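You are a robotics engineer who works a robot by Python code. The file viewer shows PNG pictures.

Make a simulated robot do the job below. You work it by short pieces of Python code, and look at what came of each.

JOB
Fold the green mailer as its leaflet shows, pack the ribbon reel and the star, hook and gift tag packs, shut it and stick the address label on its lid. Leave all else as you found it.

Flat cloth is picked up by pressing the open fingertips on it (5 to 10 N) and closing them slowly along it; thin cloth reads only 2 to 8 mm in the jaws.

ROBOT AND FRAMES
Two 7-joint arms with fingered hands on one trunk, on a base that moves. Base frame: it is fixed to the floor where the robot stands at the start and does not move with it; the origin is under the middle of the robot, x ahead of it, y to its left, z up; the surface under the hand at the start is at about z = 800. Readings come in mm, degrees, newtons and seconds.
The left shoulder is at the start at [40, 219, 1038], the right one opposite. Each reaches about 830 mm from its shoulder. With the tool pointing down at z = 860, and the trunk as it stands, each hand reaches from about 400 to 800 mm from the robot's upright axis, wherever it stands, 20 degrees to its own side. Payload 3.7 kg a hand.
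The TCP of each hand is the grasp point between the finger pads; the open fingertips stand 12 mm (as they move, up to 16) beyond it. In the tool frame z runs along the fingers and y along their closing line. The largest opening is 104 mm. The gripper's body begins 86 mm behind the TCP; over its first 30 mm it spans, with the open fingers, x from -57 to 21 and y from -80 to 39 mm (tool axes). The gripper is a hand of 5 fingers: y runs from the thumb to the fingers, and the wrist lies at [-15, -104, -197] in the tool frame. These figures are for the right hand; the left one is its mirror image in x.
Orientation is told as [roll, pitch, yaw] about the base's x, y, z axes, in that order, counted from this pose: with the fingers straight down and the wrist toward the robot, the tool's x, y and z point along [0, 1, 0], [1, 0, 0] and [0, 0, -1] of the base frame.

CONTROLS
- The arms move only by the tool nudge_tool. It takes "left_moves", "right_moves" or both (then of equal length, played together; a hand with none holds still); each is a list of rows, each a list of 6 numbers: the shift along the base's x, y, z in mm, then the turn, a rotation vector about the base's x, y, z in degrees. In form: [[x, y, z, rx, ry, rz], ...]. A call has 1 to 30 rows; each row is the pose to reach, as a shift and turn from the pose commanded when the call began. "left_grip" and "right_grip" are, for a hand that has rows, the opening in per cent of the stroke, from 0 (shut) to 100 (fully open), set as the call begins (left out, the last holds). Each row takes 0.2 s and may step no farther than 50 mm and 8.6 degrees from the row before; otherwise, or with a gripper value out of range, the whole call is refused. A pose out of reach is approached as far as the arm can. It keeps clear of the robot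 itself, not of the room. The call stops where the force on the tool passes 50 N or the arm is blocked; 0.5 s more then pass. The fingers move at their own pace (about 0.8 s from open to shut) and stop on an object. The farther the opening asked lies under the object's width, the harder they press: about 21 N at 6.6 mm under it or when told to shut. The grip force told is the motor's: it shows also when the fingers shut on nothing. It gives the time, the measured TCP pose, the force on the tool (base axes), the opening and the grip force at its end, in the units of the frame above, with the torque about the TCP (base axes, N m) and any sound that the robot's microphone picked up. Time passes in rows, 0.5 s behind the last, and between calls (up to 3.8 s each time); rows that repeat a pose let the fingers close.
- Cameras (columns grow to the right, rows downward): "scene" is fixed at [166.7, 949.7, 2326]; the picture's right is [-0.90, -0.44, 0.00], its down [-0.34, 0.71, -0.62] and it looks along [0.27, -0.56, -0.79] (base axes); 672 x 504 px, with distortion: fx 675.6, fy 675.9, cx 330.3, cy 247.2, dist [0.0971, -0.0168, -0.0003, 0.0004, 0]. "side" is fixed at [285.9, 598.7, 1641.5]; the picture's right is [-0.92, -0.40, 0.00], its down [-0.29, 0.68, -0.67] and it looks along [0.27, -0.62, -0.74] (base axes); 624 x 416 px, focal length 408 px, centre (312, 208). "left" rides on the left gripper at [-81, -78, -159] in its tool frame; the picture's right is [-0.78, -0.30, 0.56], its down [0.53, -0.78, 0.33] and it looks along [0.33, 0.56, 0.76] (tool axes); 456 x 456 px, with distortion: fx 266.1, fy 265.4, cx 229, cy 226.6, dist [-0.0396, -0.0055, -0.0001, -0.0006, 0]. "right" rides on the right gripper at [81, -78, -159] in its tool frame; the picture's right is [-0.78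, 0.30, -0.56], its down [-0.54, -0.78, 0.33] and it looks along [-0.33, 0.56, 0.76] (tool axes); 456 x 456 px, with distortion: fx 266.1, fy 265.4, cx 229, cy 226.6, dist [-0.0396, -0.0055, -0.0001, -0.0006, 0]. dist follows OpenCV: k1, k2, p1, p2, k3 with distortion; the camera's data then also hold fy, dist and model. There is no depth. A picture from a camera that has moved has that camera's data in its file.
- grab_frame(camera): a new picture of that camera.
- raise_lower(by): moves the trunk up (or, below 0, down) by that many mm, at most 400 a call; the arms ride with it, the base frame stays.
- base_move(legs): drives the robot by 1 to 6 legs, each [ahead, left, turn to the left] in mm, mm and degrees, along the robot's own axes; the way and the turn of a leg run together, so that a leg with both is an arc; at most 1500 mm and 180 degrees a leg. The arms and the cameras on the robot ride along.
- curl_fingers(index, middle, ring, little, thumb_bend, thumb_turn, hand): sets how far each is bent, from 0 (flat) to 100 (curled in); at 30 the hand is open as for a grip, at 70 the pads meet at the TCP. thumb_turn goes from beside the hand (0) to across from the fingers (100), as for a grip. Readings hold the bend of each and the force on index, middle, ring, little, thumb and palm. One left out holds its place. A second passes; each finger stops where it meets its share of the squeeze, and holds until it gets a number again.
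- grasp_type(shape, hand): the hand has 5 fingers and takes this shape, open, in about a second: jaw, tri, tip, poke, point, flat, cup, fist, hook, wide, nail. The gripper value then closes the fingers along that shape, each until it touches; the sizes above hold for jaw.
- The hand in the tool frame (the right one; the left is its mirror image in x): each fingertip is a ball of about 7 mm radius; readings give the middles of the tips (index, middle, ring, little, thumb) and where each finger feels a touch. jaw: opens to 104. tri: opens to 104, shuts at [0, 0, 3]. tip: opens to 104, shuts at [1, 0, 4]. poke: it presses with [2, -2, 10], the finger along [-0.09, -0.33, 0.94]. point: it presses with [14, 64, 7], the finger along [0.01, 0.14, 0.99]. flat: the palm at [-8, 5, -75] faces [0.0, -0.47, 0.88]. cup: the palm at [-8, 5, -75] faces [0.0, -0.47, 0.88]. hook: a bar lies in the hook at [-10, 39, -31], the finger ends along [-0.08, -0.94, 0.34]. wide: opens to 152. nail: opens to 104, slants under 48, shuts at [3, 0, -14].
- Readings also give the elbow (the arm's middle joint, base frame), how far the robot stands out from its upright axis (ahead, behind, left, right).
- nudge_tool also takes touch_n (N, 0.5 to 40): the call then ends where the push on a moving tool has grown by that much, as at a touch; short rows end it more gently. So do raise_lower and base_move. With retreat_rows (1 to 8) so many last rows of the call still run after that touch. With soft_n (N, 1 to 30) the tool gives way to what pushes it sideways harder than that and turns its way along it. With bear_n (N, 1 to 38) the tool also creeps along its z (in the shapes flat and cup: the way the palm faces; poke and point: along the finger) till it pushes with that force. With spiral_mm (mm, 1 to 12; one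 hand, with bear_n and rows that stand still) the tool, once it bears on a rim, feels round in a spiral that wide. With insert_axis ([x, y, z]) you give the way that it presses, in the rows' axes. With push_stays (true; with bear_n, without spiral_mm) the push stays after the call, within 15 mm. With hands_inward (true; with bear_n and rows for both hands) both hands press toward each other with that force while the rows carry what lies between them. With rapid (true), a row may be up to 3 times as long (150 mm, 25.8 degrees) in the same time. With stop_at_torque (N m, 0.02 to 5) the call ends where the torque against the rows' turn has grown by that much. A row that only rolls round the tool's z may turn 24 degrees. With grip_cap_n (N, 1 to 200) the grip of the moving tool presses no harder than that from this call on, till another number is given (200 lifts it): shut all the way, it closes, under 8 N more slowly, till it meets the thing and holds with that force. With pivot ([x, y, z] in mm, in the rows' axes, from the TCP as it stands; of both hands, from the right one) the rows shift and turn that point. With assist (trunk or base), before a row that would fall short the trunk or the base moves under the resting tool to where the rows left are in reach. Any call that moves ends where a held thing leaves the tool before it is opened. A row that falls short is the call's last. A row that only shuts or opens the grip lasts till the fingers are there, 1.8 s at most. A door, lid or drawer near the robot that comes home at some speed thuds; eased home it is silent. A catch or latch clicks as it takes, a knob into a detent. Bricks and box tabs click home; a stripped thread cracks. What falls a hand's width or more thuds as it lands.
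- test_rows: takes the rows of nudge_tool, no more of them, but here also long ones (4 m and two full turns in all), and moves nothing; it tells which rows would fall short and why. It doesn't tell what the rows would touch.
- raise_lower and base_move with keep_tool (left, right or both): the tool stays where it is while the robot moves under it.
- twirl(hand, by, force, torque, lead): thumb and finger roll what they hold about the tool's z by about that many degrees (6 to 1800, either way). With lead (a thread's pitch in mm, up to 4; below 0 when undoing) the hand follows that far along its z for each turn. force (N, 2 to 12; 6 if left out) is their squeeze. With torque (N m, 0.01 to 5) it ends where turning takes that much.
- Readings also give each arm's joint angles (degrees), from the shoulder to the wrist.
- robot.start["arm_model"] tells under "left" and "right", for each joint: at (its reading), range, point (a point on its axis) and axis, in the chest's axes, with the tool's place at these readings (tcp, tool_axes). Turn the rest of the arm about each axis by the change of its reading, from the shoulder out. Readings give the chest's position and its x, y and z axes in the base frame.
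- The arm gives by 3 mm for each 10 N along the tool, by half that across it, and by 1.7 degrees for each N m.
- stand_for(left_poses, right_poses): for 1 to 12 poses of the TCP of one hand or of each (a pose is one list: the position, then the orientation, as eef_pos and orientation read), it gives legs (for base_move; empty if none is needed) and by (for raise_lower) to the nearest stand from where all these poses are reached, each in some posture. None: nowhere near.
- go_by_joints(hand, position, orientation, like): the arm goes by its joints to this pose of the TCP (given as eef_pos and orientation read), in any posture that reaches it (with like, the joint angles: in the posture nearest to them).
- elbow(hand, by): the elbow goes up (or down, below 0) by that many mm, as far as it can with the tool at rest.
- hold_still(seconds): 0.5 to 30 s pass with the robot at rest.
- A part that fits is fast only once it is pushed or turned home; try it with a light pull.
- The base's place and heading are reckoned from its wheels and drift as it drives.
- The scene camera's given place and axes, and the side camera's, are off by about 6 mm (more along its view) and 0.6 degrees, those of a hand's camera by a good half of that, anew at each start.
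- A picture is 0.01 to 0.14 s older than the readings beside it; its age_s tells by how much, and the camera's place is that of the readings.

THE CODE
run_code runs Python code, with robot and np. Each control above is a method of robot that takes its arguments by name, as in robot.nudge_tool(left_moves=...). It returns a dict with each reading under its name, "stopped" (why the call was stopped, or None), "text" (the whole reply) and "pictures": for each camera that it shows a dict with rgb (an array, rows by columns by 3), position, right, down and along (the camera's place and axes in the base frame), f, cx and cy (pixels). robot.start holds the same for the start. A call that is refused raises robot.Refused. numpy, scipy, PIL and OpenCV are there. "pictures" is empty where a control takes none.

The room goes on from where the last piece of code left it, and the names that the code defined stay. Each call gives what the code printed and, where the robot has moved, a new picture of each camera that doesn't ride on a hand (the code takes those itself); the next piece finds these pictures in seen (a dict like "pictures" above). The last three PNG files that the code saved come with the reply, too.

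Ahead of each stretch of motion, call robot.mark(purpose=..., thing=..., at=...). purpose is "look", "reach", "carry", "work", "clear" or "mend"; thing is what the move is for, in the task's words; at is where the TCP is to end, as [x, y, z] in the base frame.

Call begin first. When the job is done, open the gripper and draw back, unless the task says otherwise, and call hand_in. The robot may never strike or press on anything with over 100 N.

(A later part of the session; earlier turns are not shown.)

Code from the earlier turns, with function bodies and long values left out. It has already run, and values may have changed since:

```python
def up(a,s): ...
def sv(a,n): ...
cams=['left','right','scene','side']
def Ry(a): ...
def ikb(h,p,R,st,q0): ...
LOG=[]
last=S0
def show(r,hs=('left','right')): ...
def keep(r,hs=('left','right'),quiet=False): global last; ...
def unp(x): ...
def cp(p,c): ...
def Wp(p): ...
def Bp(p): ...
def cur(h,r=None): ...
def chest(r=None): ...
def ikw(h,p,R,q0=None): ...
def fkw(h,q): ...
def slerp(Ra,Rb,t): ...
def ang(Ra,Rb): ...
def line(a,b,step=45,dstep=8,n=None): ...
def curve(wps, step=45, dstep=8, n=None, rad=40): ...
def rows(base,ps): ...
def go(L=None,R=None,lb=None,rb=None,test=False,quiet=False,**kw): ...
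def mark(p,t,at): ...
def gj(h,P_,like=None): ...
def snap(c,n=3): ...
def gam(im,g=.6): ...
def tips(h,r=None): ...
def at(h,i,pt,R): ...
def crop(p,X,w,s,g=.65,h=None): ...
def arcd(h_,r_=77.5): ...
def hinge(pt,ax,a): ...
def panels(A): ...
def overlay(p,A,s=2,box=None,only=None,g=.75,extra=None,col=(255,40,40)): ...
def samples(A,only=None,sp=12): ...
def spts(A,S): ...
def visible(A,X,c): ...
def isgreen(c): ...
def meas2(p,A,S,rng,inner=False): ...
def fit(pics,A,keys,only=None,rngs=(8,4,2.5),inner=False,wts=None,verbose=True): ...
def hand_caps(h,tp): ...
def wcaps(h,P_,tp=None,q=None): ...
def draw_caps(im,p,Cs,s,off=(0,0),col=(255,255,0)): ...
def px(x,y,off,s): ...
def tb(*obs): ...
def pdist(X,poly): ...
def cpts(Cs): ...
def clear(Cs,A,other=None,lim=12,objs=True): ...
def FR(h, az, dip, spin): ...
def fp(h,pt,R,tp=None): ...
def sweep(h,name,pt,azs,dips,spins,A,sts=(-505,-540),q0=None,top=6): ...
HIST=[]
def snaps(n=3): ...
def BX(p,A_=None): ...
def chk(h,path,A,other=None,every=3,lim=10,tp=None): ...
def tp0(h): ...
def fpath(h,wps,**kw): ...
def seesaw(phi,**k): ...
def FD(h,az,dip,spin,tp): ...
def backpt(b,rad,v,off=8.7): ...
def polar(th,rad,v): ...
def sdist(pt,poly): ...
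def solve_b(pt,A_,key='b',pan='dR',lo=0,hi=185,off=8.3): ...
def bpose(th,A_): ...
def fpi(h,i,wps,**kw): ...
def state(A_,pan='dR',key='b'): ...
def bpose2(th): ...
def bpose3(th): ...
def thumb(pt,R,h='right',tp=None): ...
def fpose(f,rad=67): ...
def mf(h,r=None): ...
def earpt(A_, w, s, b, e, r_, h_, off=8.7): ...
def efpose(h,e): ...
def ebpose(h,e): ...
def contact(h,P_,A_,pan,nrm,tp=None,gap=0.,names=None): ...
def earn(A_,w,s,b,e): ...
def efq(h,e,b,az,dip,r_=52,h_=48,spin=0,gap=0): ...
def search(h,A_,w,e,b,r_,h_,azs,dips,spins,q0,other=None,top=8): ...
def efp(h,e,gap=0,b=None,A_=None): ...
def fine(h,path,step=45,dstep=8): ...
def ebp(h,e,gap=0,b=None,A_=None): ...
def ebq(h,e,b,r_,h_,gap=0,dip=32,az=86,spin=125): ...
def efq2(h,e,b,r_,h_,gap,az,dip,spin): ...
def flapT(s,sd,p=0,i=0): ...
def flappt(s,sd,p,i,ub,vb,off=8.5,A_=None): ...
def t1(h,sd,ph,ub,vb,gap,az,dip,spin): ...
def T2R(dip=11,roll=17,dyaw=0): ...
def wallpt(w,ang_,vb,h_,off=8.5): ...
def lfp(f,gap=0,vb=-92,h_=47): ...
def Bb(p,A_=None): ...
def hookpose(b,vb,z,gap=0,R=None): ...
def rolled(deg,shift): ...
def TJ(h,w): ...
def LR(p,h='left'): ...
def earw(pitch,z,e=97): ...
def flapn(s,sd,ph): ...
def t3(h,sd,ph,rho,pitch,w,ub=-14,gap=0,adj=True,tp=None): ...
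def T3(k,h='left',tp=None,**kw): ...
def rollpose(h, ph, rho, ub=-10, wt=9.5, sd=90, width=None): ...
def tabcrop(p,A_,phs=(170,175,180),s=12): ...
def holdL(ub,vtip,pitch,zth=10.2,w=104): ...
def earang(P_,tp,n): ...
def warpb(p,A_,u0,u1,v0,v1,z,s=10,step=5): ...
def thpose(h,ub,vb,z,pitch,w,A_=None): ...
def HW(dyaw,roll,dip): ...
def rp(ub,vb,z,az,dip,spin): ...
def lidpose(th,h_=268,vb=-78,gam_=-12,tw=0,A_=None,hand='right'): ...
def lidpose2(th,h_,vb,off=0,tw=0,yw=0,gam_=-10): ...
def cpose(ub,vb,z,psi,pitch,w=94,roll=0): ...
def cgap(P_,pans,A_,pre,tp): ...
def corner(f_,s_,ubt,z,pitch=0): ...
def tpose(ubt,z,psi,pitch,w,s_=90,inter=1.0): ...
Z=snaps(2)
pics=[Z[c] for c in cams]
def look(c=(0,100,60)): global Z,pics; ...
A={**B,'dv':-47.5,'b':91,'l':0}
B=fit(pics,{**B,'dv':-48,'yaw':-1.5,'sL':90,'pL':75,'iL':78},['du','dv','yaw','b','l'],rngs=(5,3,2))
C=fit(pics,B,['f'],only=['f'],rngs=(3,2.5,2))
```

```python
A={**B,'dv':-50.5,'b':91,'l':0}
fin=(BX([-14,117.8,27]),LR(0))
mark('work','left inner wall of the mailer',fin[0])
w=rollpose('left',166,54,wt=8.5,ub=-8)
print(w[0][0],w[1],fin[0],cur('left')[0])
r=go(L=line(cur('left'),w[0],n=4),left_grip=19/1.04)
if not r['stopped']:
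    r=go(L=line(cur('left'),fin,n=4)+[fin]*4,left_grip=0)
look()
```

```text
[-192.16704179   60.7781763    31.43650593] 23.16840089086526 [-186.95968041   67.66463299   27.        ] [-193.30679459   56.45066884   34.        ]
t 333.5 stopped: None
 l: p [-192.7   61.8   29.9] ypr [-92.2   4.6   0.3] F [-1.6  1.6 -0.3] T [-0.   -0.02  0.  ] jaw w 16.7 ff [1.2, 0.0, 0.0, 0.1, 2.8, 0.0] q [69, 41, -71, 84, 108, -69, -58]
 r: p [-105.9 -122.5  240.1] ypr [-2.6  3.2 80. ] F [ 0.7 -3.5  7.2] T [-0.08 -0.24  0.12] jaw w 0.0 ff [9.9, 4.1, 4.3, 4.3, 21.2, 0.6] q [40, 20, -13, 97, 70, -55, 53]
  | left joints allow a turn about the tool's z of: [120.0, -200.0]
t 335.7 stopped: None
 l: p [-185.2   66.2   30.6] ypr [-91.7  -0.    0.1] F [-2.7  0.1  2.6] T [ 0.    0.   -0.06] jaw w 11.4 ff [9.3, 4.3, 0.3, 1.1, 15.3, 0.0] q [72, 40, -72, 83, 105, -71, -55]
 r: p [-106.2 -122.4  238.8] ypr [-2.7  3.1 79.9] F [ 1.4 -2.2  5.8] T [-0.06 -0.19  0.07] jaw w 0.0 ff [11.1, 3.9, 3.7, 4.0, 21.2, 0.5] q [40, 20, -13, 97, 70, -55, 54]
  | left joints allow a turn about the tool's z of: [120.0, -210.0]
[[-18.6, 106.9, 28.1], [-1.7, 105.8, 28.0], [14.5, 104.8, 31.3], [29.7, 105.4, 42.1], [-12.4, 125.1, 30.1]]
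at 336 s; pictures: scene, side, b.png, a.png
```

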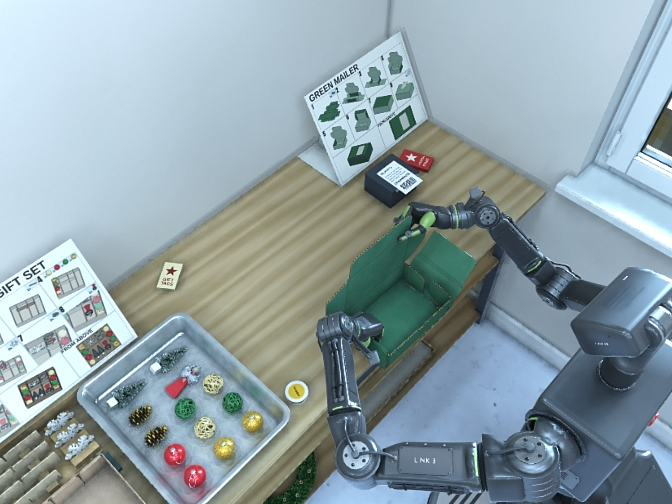

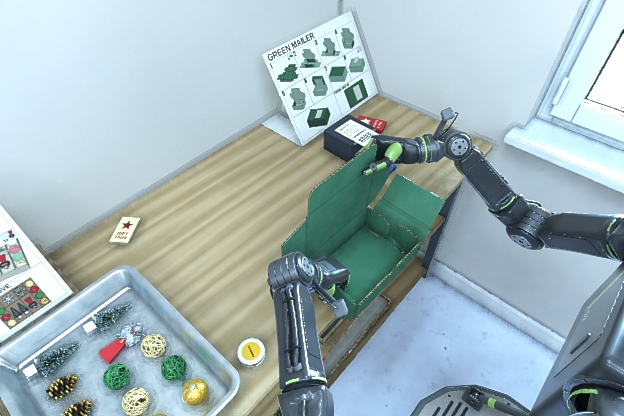

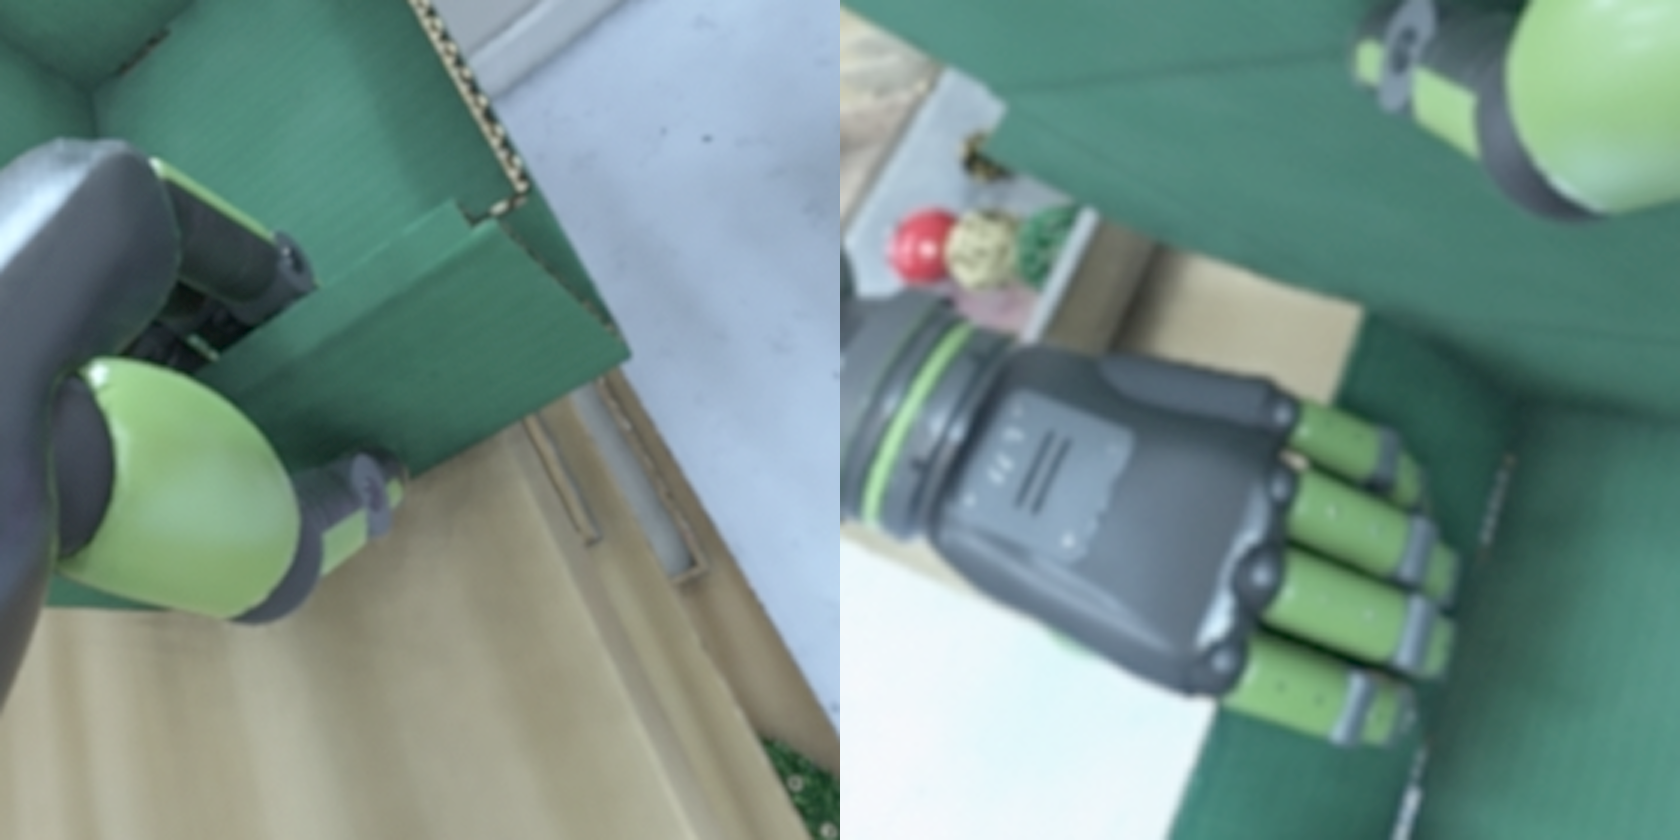

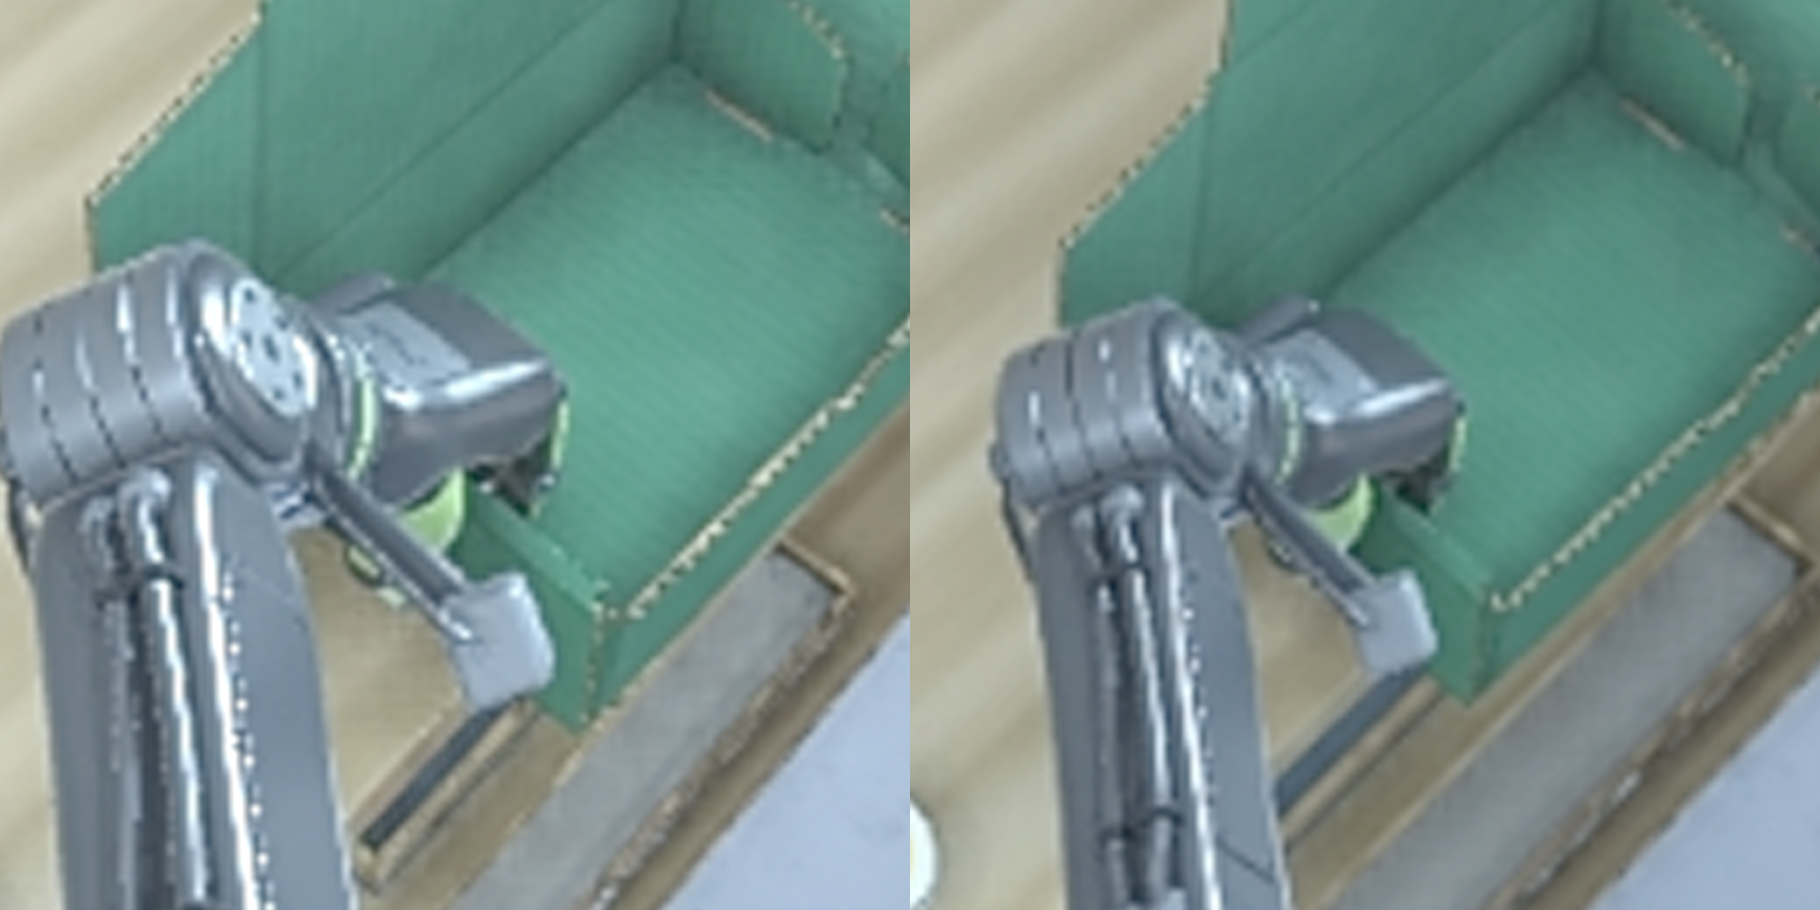

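```python
Z=snaps(6); pics=[Z[k] for k in cams]
B=fit(pics,{**B,'du':-171,'dv':-48,'yaw':-1.7,'sL':90,'pL':85,'iL':95},['du','dv','yaw','b','l'],rngs=(5,3,2))
C=fit(pics,B,['f'],only=['f'],rngs=(3,2.5,2))
p=Z['right']
im=gam(up(p['rgb'][330:456,190:280],8),.55)
ex=[BX([u,114.5,3],B) for u in (25,58,-25,-58)]
sv(np.hstack([im,overlay(p,C,8,(190,330,280,456),only=['base','iL','b'],extra=ex,g=.55)]),'a.png')
print([ (l['t'],[x for x in l['text'].split('\n') if 'sound' in x.lower() or 'click' in x.lower() or 'heard' in x.lower()]) for l in LOG if any(k in l['text'].lower() for k in('sound','click','heard','thud'))])
print(last['text'])
```

```text
fit {'du': (-174.3, 0.2), 'dv': (-49.2, 0.4), 'yaw': (-2.2, 0.1), 'b': (94.8, 0.5), 'l': (-2.9, 0.7)} n [47, 52, 118, 95] med 0.46
fit {'f': (85.3, 0.2)} n [18, 0, 25, 16] med 0.25
[]
t: 335.7
left_eef_pos: [438.5, 151.2, 830.6]
left_orientation: [0.1, 0.0, -109.7]
left_ft_force: [-2.5, 0.9, 2.6]
left_mean force: [-2.6, 1.34, 2.89]
left_ft_torque: [0.0, 0.0, -0.06]
left_gripper_width: 11.4
left_gripper_force: 21.2
left_shape: jaw
left_bend: [70.0, 69.0, 67.0, 69.0, 66.0, 100.0]
left_finger forces: [9.3, 4.3, 0.3, 1.1, 15.3, 0.0]
left_fingertips: [[-6.4, 9.5, 2.5], [10.5, 10.6, 2.6], [26.7, 11.6, -0.7], [41.9, 11.0, -11.4], [-0.2, -8.7, 0.5]]
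left_touch: [[-5.8, 5.3, 2.2], [10.7, 5.8, 2.0], [26.2, 5.6, -1.2], [42.1, 5.7, -12.0], [0.5, -3.7, 0.8]]
left_joint angles: [71.5, 39.5, -72.3, 82.7, 104.7, -70.6, -55.1]
left_elbow: [314.8, 486.3, 1013.2]
right_eef_pos: [455.3, -52.6, 1038.8]
right_orientation: [79.9, -3.1, -20.7]
right_ft_force: [0.7, -2.5, 5.8]
right_mean force: [0.6, -2.46, 5.88]
right_ft_torque: [-0.12, -0.16, 0.07]
right_gripper_width: 0.0
right_gripper_force: 20.9
right_shape: jaw
right_bend: [71.0, 71.0, 71.0, 71.0, 68.0, 100.0]
right_finger forces: [11.1, 3.9, 3.7, 4.0, 21.2, 0.5]
right_fingertips: [[6.4, 1.5, 4.1], [-10.2, 2.8, 4.3], [-27.5, 3.1, -0.1], [-43.2, 1.1, -12.1], [-0.7, -10.2, 3.1]]
right_touch: [[7.2, -1.9, 4.2], [-10.2, -2.0, 3.2], [-26.6, -2.0, -0.3], [-43.3, -1.3, -11.5], [-1.3, -5.0, 2.9]]
right_joint angles: [40.3, 19.7, -13.0, 97.1, 69.6, -54.8, 53.7]
right_elbow: [54.9, -193.2, 875.0]
left joints allow a turn about the tool's z of: [120.0, -210.0]
trunk travel left (down, up): [-327.0, 145.0]
robot x, y, heading: [-83.5, 190.6, -18.4]
stands out: [629.0, 385.0, 481.0, 389.0]
chest position: [-79.2, 190.8, 1089.9]
chest axes: [[0.9494, -0.314, -0.0012], [0.314, 0.9494, 0.0002], [0.0011, -0.0006, 1.0]]
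at 336 s; pictures: a.png
```

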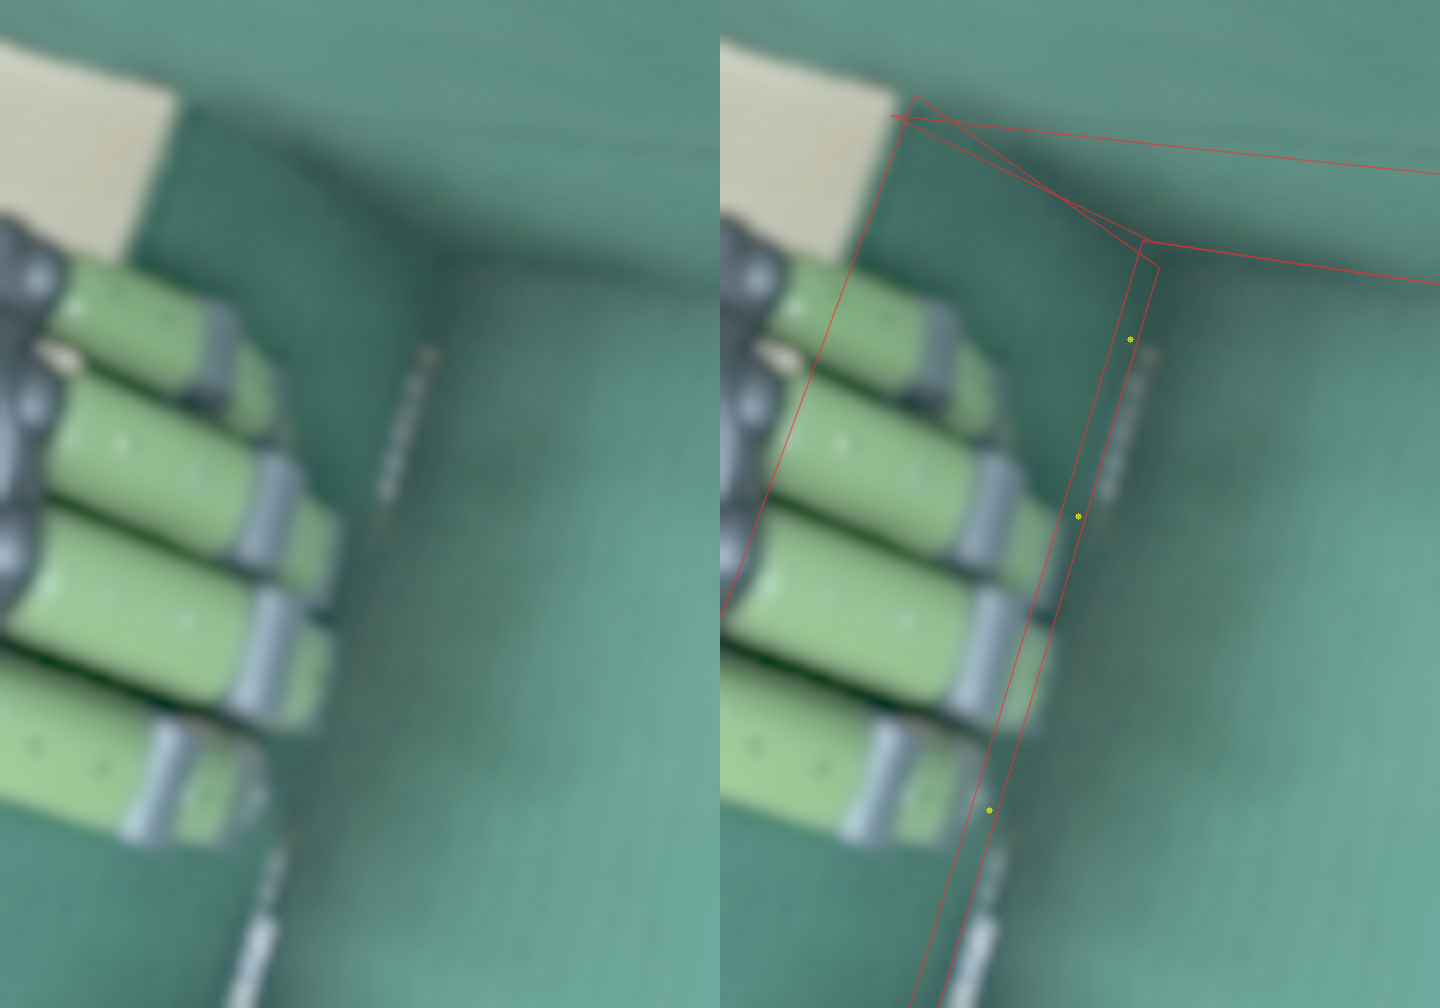

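```python
A={**B,'dv':-51.3,'b':91,'l':0}
p0,R0_=cur('left'); print(Bb(p0,A))
top=(BX([0,117.3,99]),LR(0))
mark('reach','top of the left double wall',top[0])
path=[(p0,R0_),(p0+[0,0,.5],R0_)]+line((p0,R0_),top,n=4)
r=go(L=path,left_grip=24)
Z=snaps(6); pics=[Z[k] for k in cams]
p=Z['right']; im1=gam(up(p['rgb'][330:456,190:280],8),.55)
sv(np.hstack([im1,gam(up(Z['left']['rgb'][130:410,110:390],3.6),.7)]),'a.png')
```

```text
[-15.41115344 117.02654234  30.6       ]
t 338.1 stopped: None
 l: p [-170.4   67.1   98.2] ypr [-92.   -0.3  -0.2] F [ 0.6 -0.9  0.5] T [ 0.01 -0.01  0.01] jaw w 26.6 ff [0.3, 0.0, 0.0, 0.0, 0.1, 0.1] q [78, 37, -69, 78, 107, -79, -53]
 r: p [-104.6 -120.3  240.4] ypr [-2.7  3.1 80.2] F [ 1.2 -0.9  6.3] T [-0.01 -0.22  0.07] jaw w 0.0 ff [12.1, 5.7, 3.2, 3.7, 21.2, 0.3] q [40, 20, -13, 97, 70, -55, 54]
  | left joints allow a turn about the tool's z of: [110.0, -220.0]
at 338 s; pictures: scene, side, a.png
```

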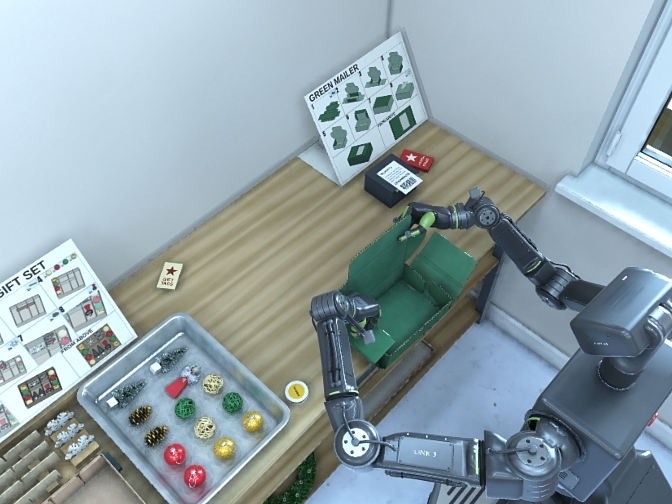

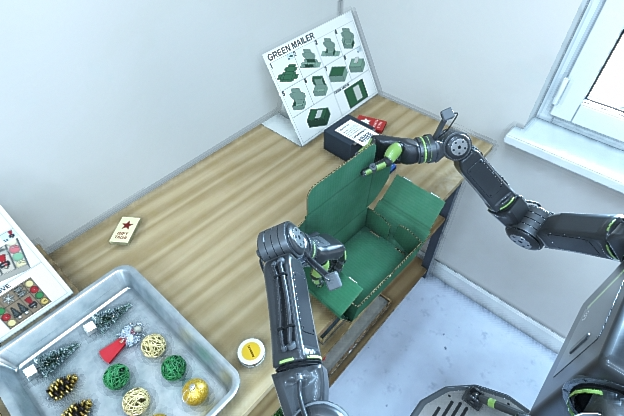

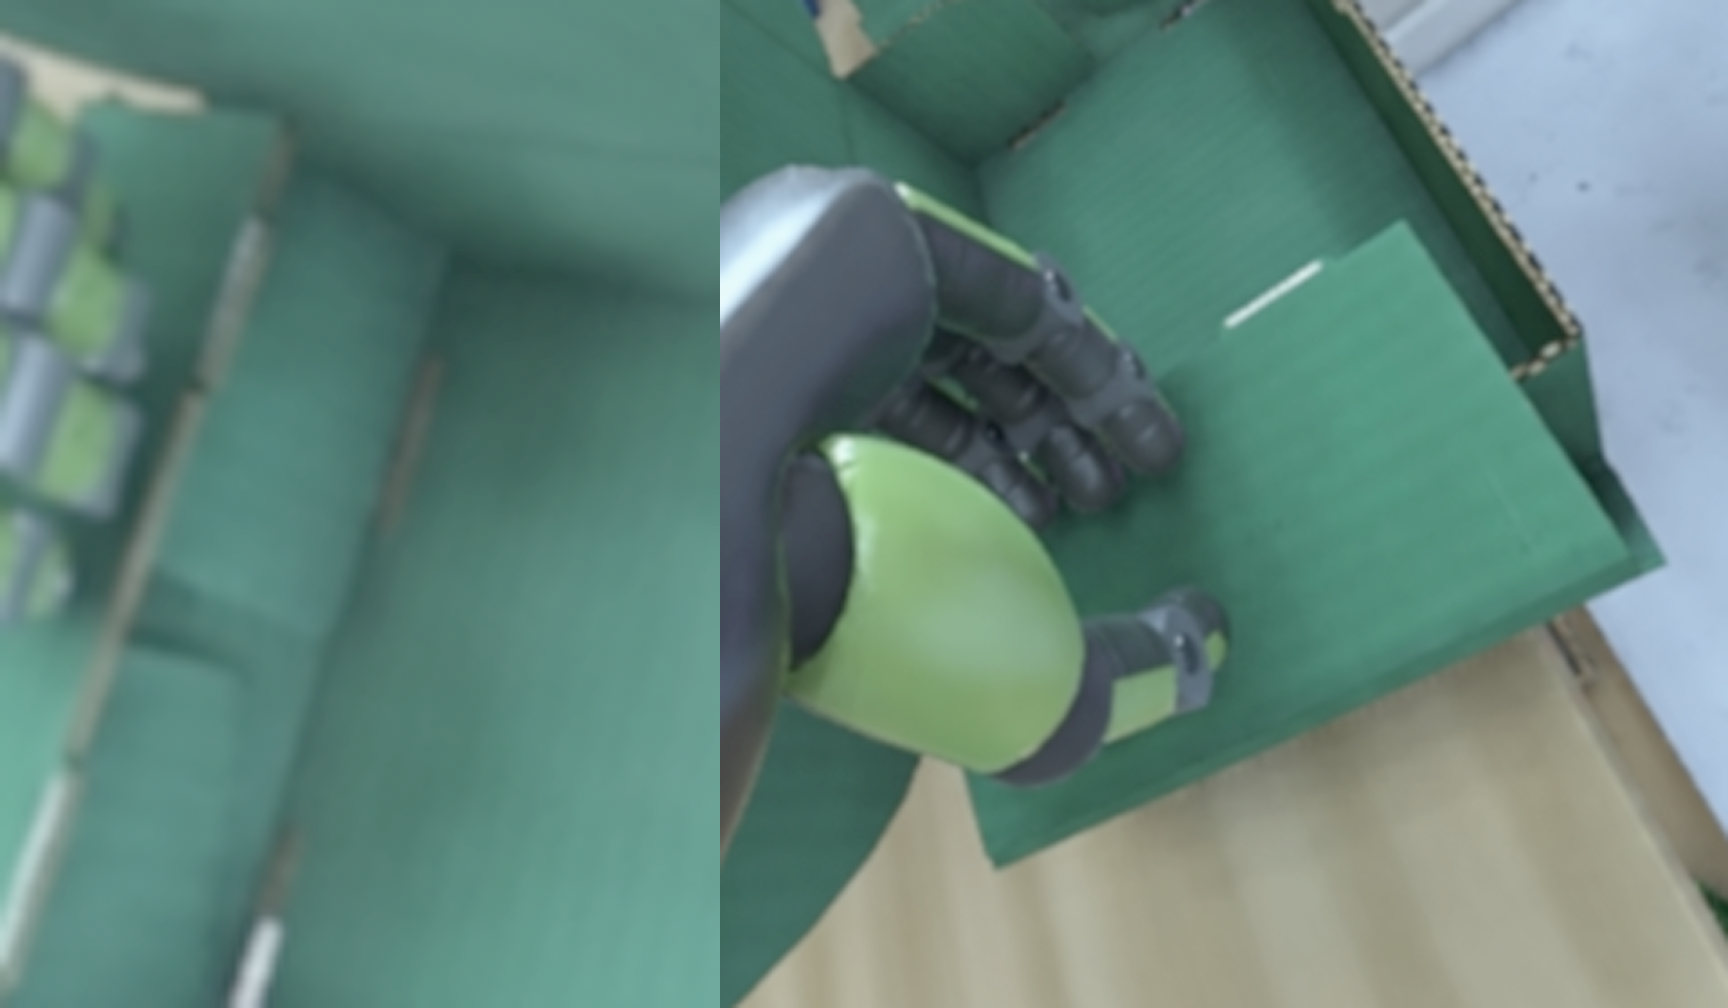

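```python
for i,(t,Zh,l) in enumerate(HIST):
    if t>150:
        p,_=cur('left',l); q,_=cur('right',l)
        print(i,t,list(Zh.keys()),p.round(0),l['left_gripper_width'],l['left_shape'],'|',q.round(0),l['right_shape'])
```

```text
27 160.8 ['left', 'right', 'scene', 'side'] [-169.  -19.   12.] 0.0 poke | [-190.  -98.   43.] nail
28 160.8 ['left', 'right', 'scene', 'side'] [-169.  -19.   12.] 0.0 poke | [-190.  -98.   43.] nail
29 165.9 ['left', 'right', 'scene', 'side'] [-169.  -20.   12.] 0.0 poke | [-284. -225.   88.] poke
30 168.3 ['left', 'right', 'scene', 'side'] [-165.  -20.   14.] 0.0 poke | [-212. -188.   62.] poke
31 171.0 ['left', 'right', 'scene', 'side'] [-167.  -17.   12.] 0.0 poke | [-258. -239.   16.] poke
32 175.5 ['left', 'right', 'scene', 'side'] [-166.  -21.   12.] 0.0 poke | [-181. -204.   43.] poke
33 178.4 ['left', 'right', 'scene', 'side'] [-167.  -23.   12.] 0.0 poke | [-213. -153.   61.] poke
34 182.7 ['left', 'right', 'scene', 'side'] [-167.  -23.   12.] 0.0 poke | [ -29. -263.   53.] poke
35 185.3 ['left', 'right', 'scene', 'side'] [-167.  -22.   11.] 0.0 poke | [-101. -198.   59.] poke
36 186.8 ['left', 'right', 'scene', 'side'] [-166.  -22.   11.] 0.0 poke | [ -92. -138.   58.] poke
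37 193.3 ['left', 'right', 'scene', 'side'] [-84. 177.  38.] 0.0 poke | [-162.  -57.   11.] poke
38 197.1 ['left', 'right', 'scene', 'side'] [-122.   33.   53.] 0.0 poke | [-162.  -57.   11.] poke
39 200.8 ['left', 'right', 'scene', 'side'] [-303.  101.   24.] 0.0 poke | [-161.  -56.   10.] poke
40 203.4 ['left', 'right', 'scene', 'side'] [-218.   80.   38.] 0.0 poke | [-162.  -57.   11.] poke
41 211.9 ['left', 'right', 'scene', 'side'] [-261.  188.  -19.] 0.0 poke | [-165.  -53.   13.] poke
42 215.0 ['left', 'right', 'scene', 'side'] [-233.   60.  142.] 0.0 poke | [-165.  -54.   13.] poke
43 216.7 ['left', 'right', 'scene', 'side'] [-221.   11.  132.] 0.0 poke | [-165.  -54.   12.] poke
44 217.9 ['left', 'right', 'scene', 'side'] [-214.  -10.  114.] 0.0 poke | [-164.  -54.   12.] poke
45 224.7 ['left', 'right', 'scene', 'side'] [-272. -164.   40.] 0.0 poke | [ -88. -217.   77.] fingers
46 224.7 ['left', 'right', 'scene', 'side'] [-272. -164.   40.] 0.0 poke | [ -88. -217.   77.] fingers
47 226.9 ['left', 'right', 'scene', 'side'] [-265. -164.   41.] 0.0 poke | [ -85. -206.   75.] fingers
48 230.8 ['left', 'right', 'scene', 'side'] [-265. -164.   41.] 0.0 poke | [ -75. -202.   78.] wide
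49 233.1 ['left', 'right', 'scene', 'side'] [-245. -162.   49.] 0.0 poke | [-130. -153.   75.] wide
50 235.1 ['left', 'right', 'scene', 'side'] [-240. -163.   48.] 0.0 poke | [-136. -155.   70.] wide
51 240.5 ['left', 'right', 'scene', 'side'] [-208.  154.   77.] 95.8 jaw | [-136. -153.   69.] wide
52 243.3 ['left', 'right', 'scene', 'side'] [-200.   73.   47.] 58.1 jaw | [-137. -155.   69.] wide
53 247.8 ['left', 'right', 'scene', 'side'] [-209.  132.   54.] 0.0 jaw | [-137. -155.   69.] wide
54 249.9 ['left', 'right', 'scene', 'side'] [-204.   77.   44.] 0.0 jaw | [-137. -155.   69.] wide
55 252.8 ['left', 'right', 'scene', 'side'] [-251.  232.   -5.] 60.8 jaw | [-134. -153.   66.] wide
56 255.1 ['left', 'right', 'scene', 'side'] [-231.  145.  106.] 61.4 jaw | [-133. -153.   67.] wide
57 257.2 ['left', 'right', 'scene', 'side'] [-208.   35.   76.] 61.8 jaw | [-134. -153.   67.] wide
58 258.5 ['left', 'right', 'scene', 'side'] [-210.   32.   58.] 61.3 jaw | [-132. -155.   66.] wide
59 260.6 ['left', 'right', 'scene', 'side'] [-211.   44.   36.] 42.3 jaw | [-133. -155.   64.] wide
60 263.4 ['left', 'right', 'scene', 'side'] [-213.   48.   30.] 21.4 jaw | [-134. -155.   63.] wide
61 265.2 ['left', 'right', 'scene', 'side'] [-215.   54.   28.] 13.2 jaw | [-134. -154.   64.] wide
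62 265.2 ['left', 'right', 'scene', 'side'] [-215.   54.   28.] 13.2 jaw | [-134. -154.   64.] wide
63 266.2 ['left', 'right', 'scene', 'side'] [-214.   53.   27.] 13.2 jaw | [-134. -155.   65.] wide
64 268.3 ['left', 'right', 'scene', 'side'] [-215.   56.   26.] 18.2 jaw | [-134. -154.   64.] wide
65 269.7 ['left', 'right', 'scene', 'side'] [-215.   54.   26.] 33.3 jaw | [-134. -154.   63.] wide
66 269.7 ['left', 'right', 'scene', 'side'] [-215.   54.   26.] 33.3 jaw | [-134. -154.   63.] wide
67 271.0 ['left', 'right', 'scene', 'side'] [-215.   54.   26.] 4.9 jaw | [-140. -249.   96.] wide
68 275.4 ['left', 'right', 'scene', 'side'] [-184.   56.   26.] 3.5 jaw | [-192. -318.   37.] poke
69 279.0 ['left', 'right', 'scene', 'side'] [-185.   58.   28.] 3.6 jaw | [-163. -310.    6.] poke
70 281.8 ['left', 'right', 'scene', 'side'] [-194. -193.   40.] 69.5 jaw | [-168. -309.   11.] poke
71 285.5 ['left', 'right', 'scene', 'side'] [-191. -116.   25.] 69.8 jaw | [-167. -310.    9.] poke
72 290.7 ['left', 'right', 'scene', 'side'] [-190. -118.   18.] 71.4 jaw | [-280. -313.  -25.] poke
73 293.4 ['left', 'right', 'scene', 'side'] [-191. -116.   18.] 65.9 jaw | [-221. -186.  140.] poke
74 297.0 ['left', 'right', 'scene', 'side'] [-179.  113.   92.] 72.1 jaw | [-192. -241.   66.] poke
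75 299.2 ['left', 'right', 'scene', 'side'] [-175.   46.   86.] 94.7 jaw | [-184. -174.   63.] poke
76 300.8 ['left', 'right', 'scene', 'side'] [-177.   23.   84.] 93.7 jaw | [-185. -149.   63.] poke
77 304.2 ['left', 'right', 'scene', 'side'] [-177.  100.   91.] 94.5 jaw | [-173. -323.  182.] poke
78 307.6 ['left', 'right', 'scene', 'side'] [-275.  118.   45.] 94.5 jaw | [  45. -189.  224.] jaw
79 311.3 ['left', 'right', 'scene', 'side'] [-275.  118.   45.] 94.5 jaw | [ -93. -121.  262.] jaw
80 311.8 ['left', 'right', 'scene', 'side'] [-275.  118.   45.] 94.5 jaw | [ -93. -120.  261.] jaw
81 313.8 ['left', 'right', 'scene', 'side'] [-278.  116.   50.] 94.5 jaw | [ -88. -118.  238.] jaw
82 315.9 ['left', 'right', 'scene', 'side'] [-277.  128.   34.] 94.5 jaw | [-106. -118.  238.] jaw
83 317.9 ['left', 'right', 'scene', 'side'] [-265.   61.   42.] 92.8 jaw | [-107. -120.  240.] jaw
84 324.5 ['left', 'right', 'scene', 'side'] [-186.   56.   80.] 65.1 jaw | [-107. -121.  240.] jaw
85 324.5 ['left', 'right', 'scene', 'side'] [-186.   56.   80.] 65.1 jaw | [-107. -121.  240.] jaw
86 326.4 ['left', 'right', 'scene', 'side'] [-188.   54.   78.] 61.0 jaw | [-106. -121.  240.] jaw
87 328.5 ['left', 'right', 'scene', 'side'] [-193.   49.   52.] 61.5 jaw | [-106. -121.  240.] jaw
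88 332.2 ['left', 'right', 'scene', 'side'] [-193.   56.   34.] 27.9 jaw | [-106. -121.  239.] jaw
89 335.7 ['left', 'right', 'scene', 'side'] [-185.   66.   31.] 11.4 jaw | [-106. -122.  239.] jaw
90 335.7 ['left', 'right', 'scene', 'side'] [-185.   66.   31.] 11.4 jaw | [-106. -122.  239.] jaw
91 338.1 ['left', 'right', 'scene', 'side'] [-170.   67.   98.] 26.6 jaw | [-105. -120.  240.] jaw
at 338 s; pictures: none, as the robot has not moved
```

```python
ims=[]
for i in (62,64,66,68,69,90):
    t,Zh,l=HIST[i]; print(i,t,l['left_finger forces'],l['left_touch'],l['left_ft_force'],np.round(l['left_fingertips'],1).tolist())
    ims.append(gam(up(Zh['left']['rgb'][150:290,200:340],4.5),.7))
sv(np.vstack([np.hstack(ims[:3]),np.hstack(ims[3:])]),'a.png')
ims=[]
for i in (62,64,66,67,68,69):
    t,Zh,l=HIST[i]; ims.append(gam(up(Zh['right']['rgb'],1.4),.7))
sv(np.vstack([np.hstack(ims[:3]),np.hstack(ims[3:])]),'b.png')
```

```text
62 265.2 [8.0, 3.9, 1.4, 0.3, 14.9, 0.2] [[-6.1, 9.4, 3.2], [11.2, 9.7, 3.9], [27.1, 10.4, -1.2], None, [-0.1, 0.9, 1.0]] [-0.3, 1.5, 0.6] [[-6.3, 13.5, 3.3], [11.0, 14.9, 2.7], [26.3, 15.9, 0.1], [41.4, 16.5, -13.2], [0.1, -4.6, 1.7]]
64 268.3 [0.7, 0.5, 0.2, 0.0, 0.1, 0.0] [[-6.0, 9.9, 2.8], [11.6, 9.6, 3.4], None, None, None] [-0.7, -1.1, 0.2] [[-5.7, 16.1, 2.5], [12.3, 17.1, 3.4], [26.9, 16.7, -1.3], [42.2, 19.6, -13.2], [1.1, -9.3, 1.5]]
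Traceback (most recent call last):
  File "code200", line 3, in <module>
    t,Zh,l=HIST[i]; print(i,t,l['left_finger forces'],l['left_touch'],l['left_ft_force'],np.round(l['left_fingertips'],1).tolist())
                                                      ~^^^^^^^^^^^^^^
KeyError: 'left_touch'
at 338 s; pictures: none, as the robot has not moved
```

```python
ims=[]
for i in (62,64,66,68,69,90):
    t,Zh,l=HIST[i]; print(i,t,l['left_finger forces'],l.get('left_touch'),l['left_ft_force'],np.round(l['left_fingertips'],1).tolist())
    ims.append(gam(up(Zh['left']['rgb'][150:290,200:340],4.5),.7))
sv(np.vstack([np.hstack(ims[:3]),np.hstack(ims[3:])]),'a.png')
ims=[]
for i in (62,64,66,67,68,69):
    t,Zh,l=HIST[i]; ims.append(gam(up(Zh['right']['rgb'],1.4),.7))
sv(np.vstack([np.hstack(ims[:3]),np.hstack(ims[3:])]),'b.png')
```

```text
62 265.2 [8.0, 3.9, 1.4, 0.3, 14.9, 0.2] [[-6.1, 9.4, 3.2], [11.2, 9.7, 3.9], [27.1, 10.4, -1.2], None, [-0.1, 0.9, 1.0]] [-0.3, 1.5, 0.6] [[-6.3, 13.5, 3.3], [11.0, 14.9, 2.7], [26.3, 15.9, 0.1], [41.4, 16.5, -13.2], [0.1, -4.6, 1.7]]
64 268.3 [0.7, 0.5, 0.2, 0.0, 0.1, 0.0] [[-6.0, 9.9, 2.8], [11.6, 9.6, 3.4], None, None, None] [-0.7, -1.1, 0.2] [[-5.7, 16.1, 2.5], [12.3, 17.1, 3.4], [26.9, 16.7, -1.3], [42.2, 19.6, -13.2], [1.1, -9.3, 1.5]]
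66 269.7 [0.0, 0.1, 0.0, 0.0, 0.0, 0.0] None [0.1, 0.2, 0.0] [[-6.0, 23.6, 3.0], [10.9, 23.7, 3.2], [28.1, 24.0, 0.0], [42.9, 26.4, -13.2], [0.6, -26.1, 3.2]]
68 275.4 [11.9, 4.7, 2.1, 0.1, 18.7, 0.0] [[-6.9, 4.0, 3.6], [9.7, 1.1, 3.1], [27.1, -1.2, -0.2], None, [0.0, -6.9, 1.5]] [-0.5, 0.1, 0.7] [[-5.8, 7.8, 3.9], [11.0, 6.9, 2.4], [26.9, 5.2, -0.3], [41.9, 2.8, -13.8], [-2.0, -10.9, 2.8]]
69 279.0 [7.7, 3.5, 4.2, 3.8, 20.7, 0.1] [[-7.2, 0.6, 3.1], [9.8, 1.2, 4.0], [27.0, 0.8, 0.8], [41.9, 1.2, -12.3], [-0.3, -7.6, 3.1]] [-0.4, 2.4, 0.6] [[-8.6, 5.0, 2.9], [10.0, 6.1, 4.3], [27.5, 6.2, 1.0], [42.2, 4.8, -12.5], [-0.3, -12.8, 1.4]]
90 335.7 [9.3, 4.3, 0.3, 1.1, 15.3, 0.0] [[-5.8, 5.3, 2.2], [10.7, 5.8, 2.0], [26.2, 5.6, -1.2], [42.1, 5.7, -12.0], [0.5, -3.7, 0.8]] [-2.5, 0.9, 2.6] [[-6.4, 9.5, 2.5], [10.5, 10.6, 2.6], [26.7, 11.6, -0.7], [41.9, 11.0, -11.4], [-0.2, -8.7, 0.5]]
at 338 s; pictures: a.png, b.png
```

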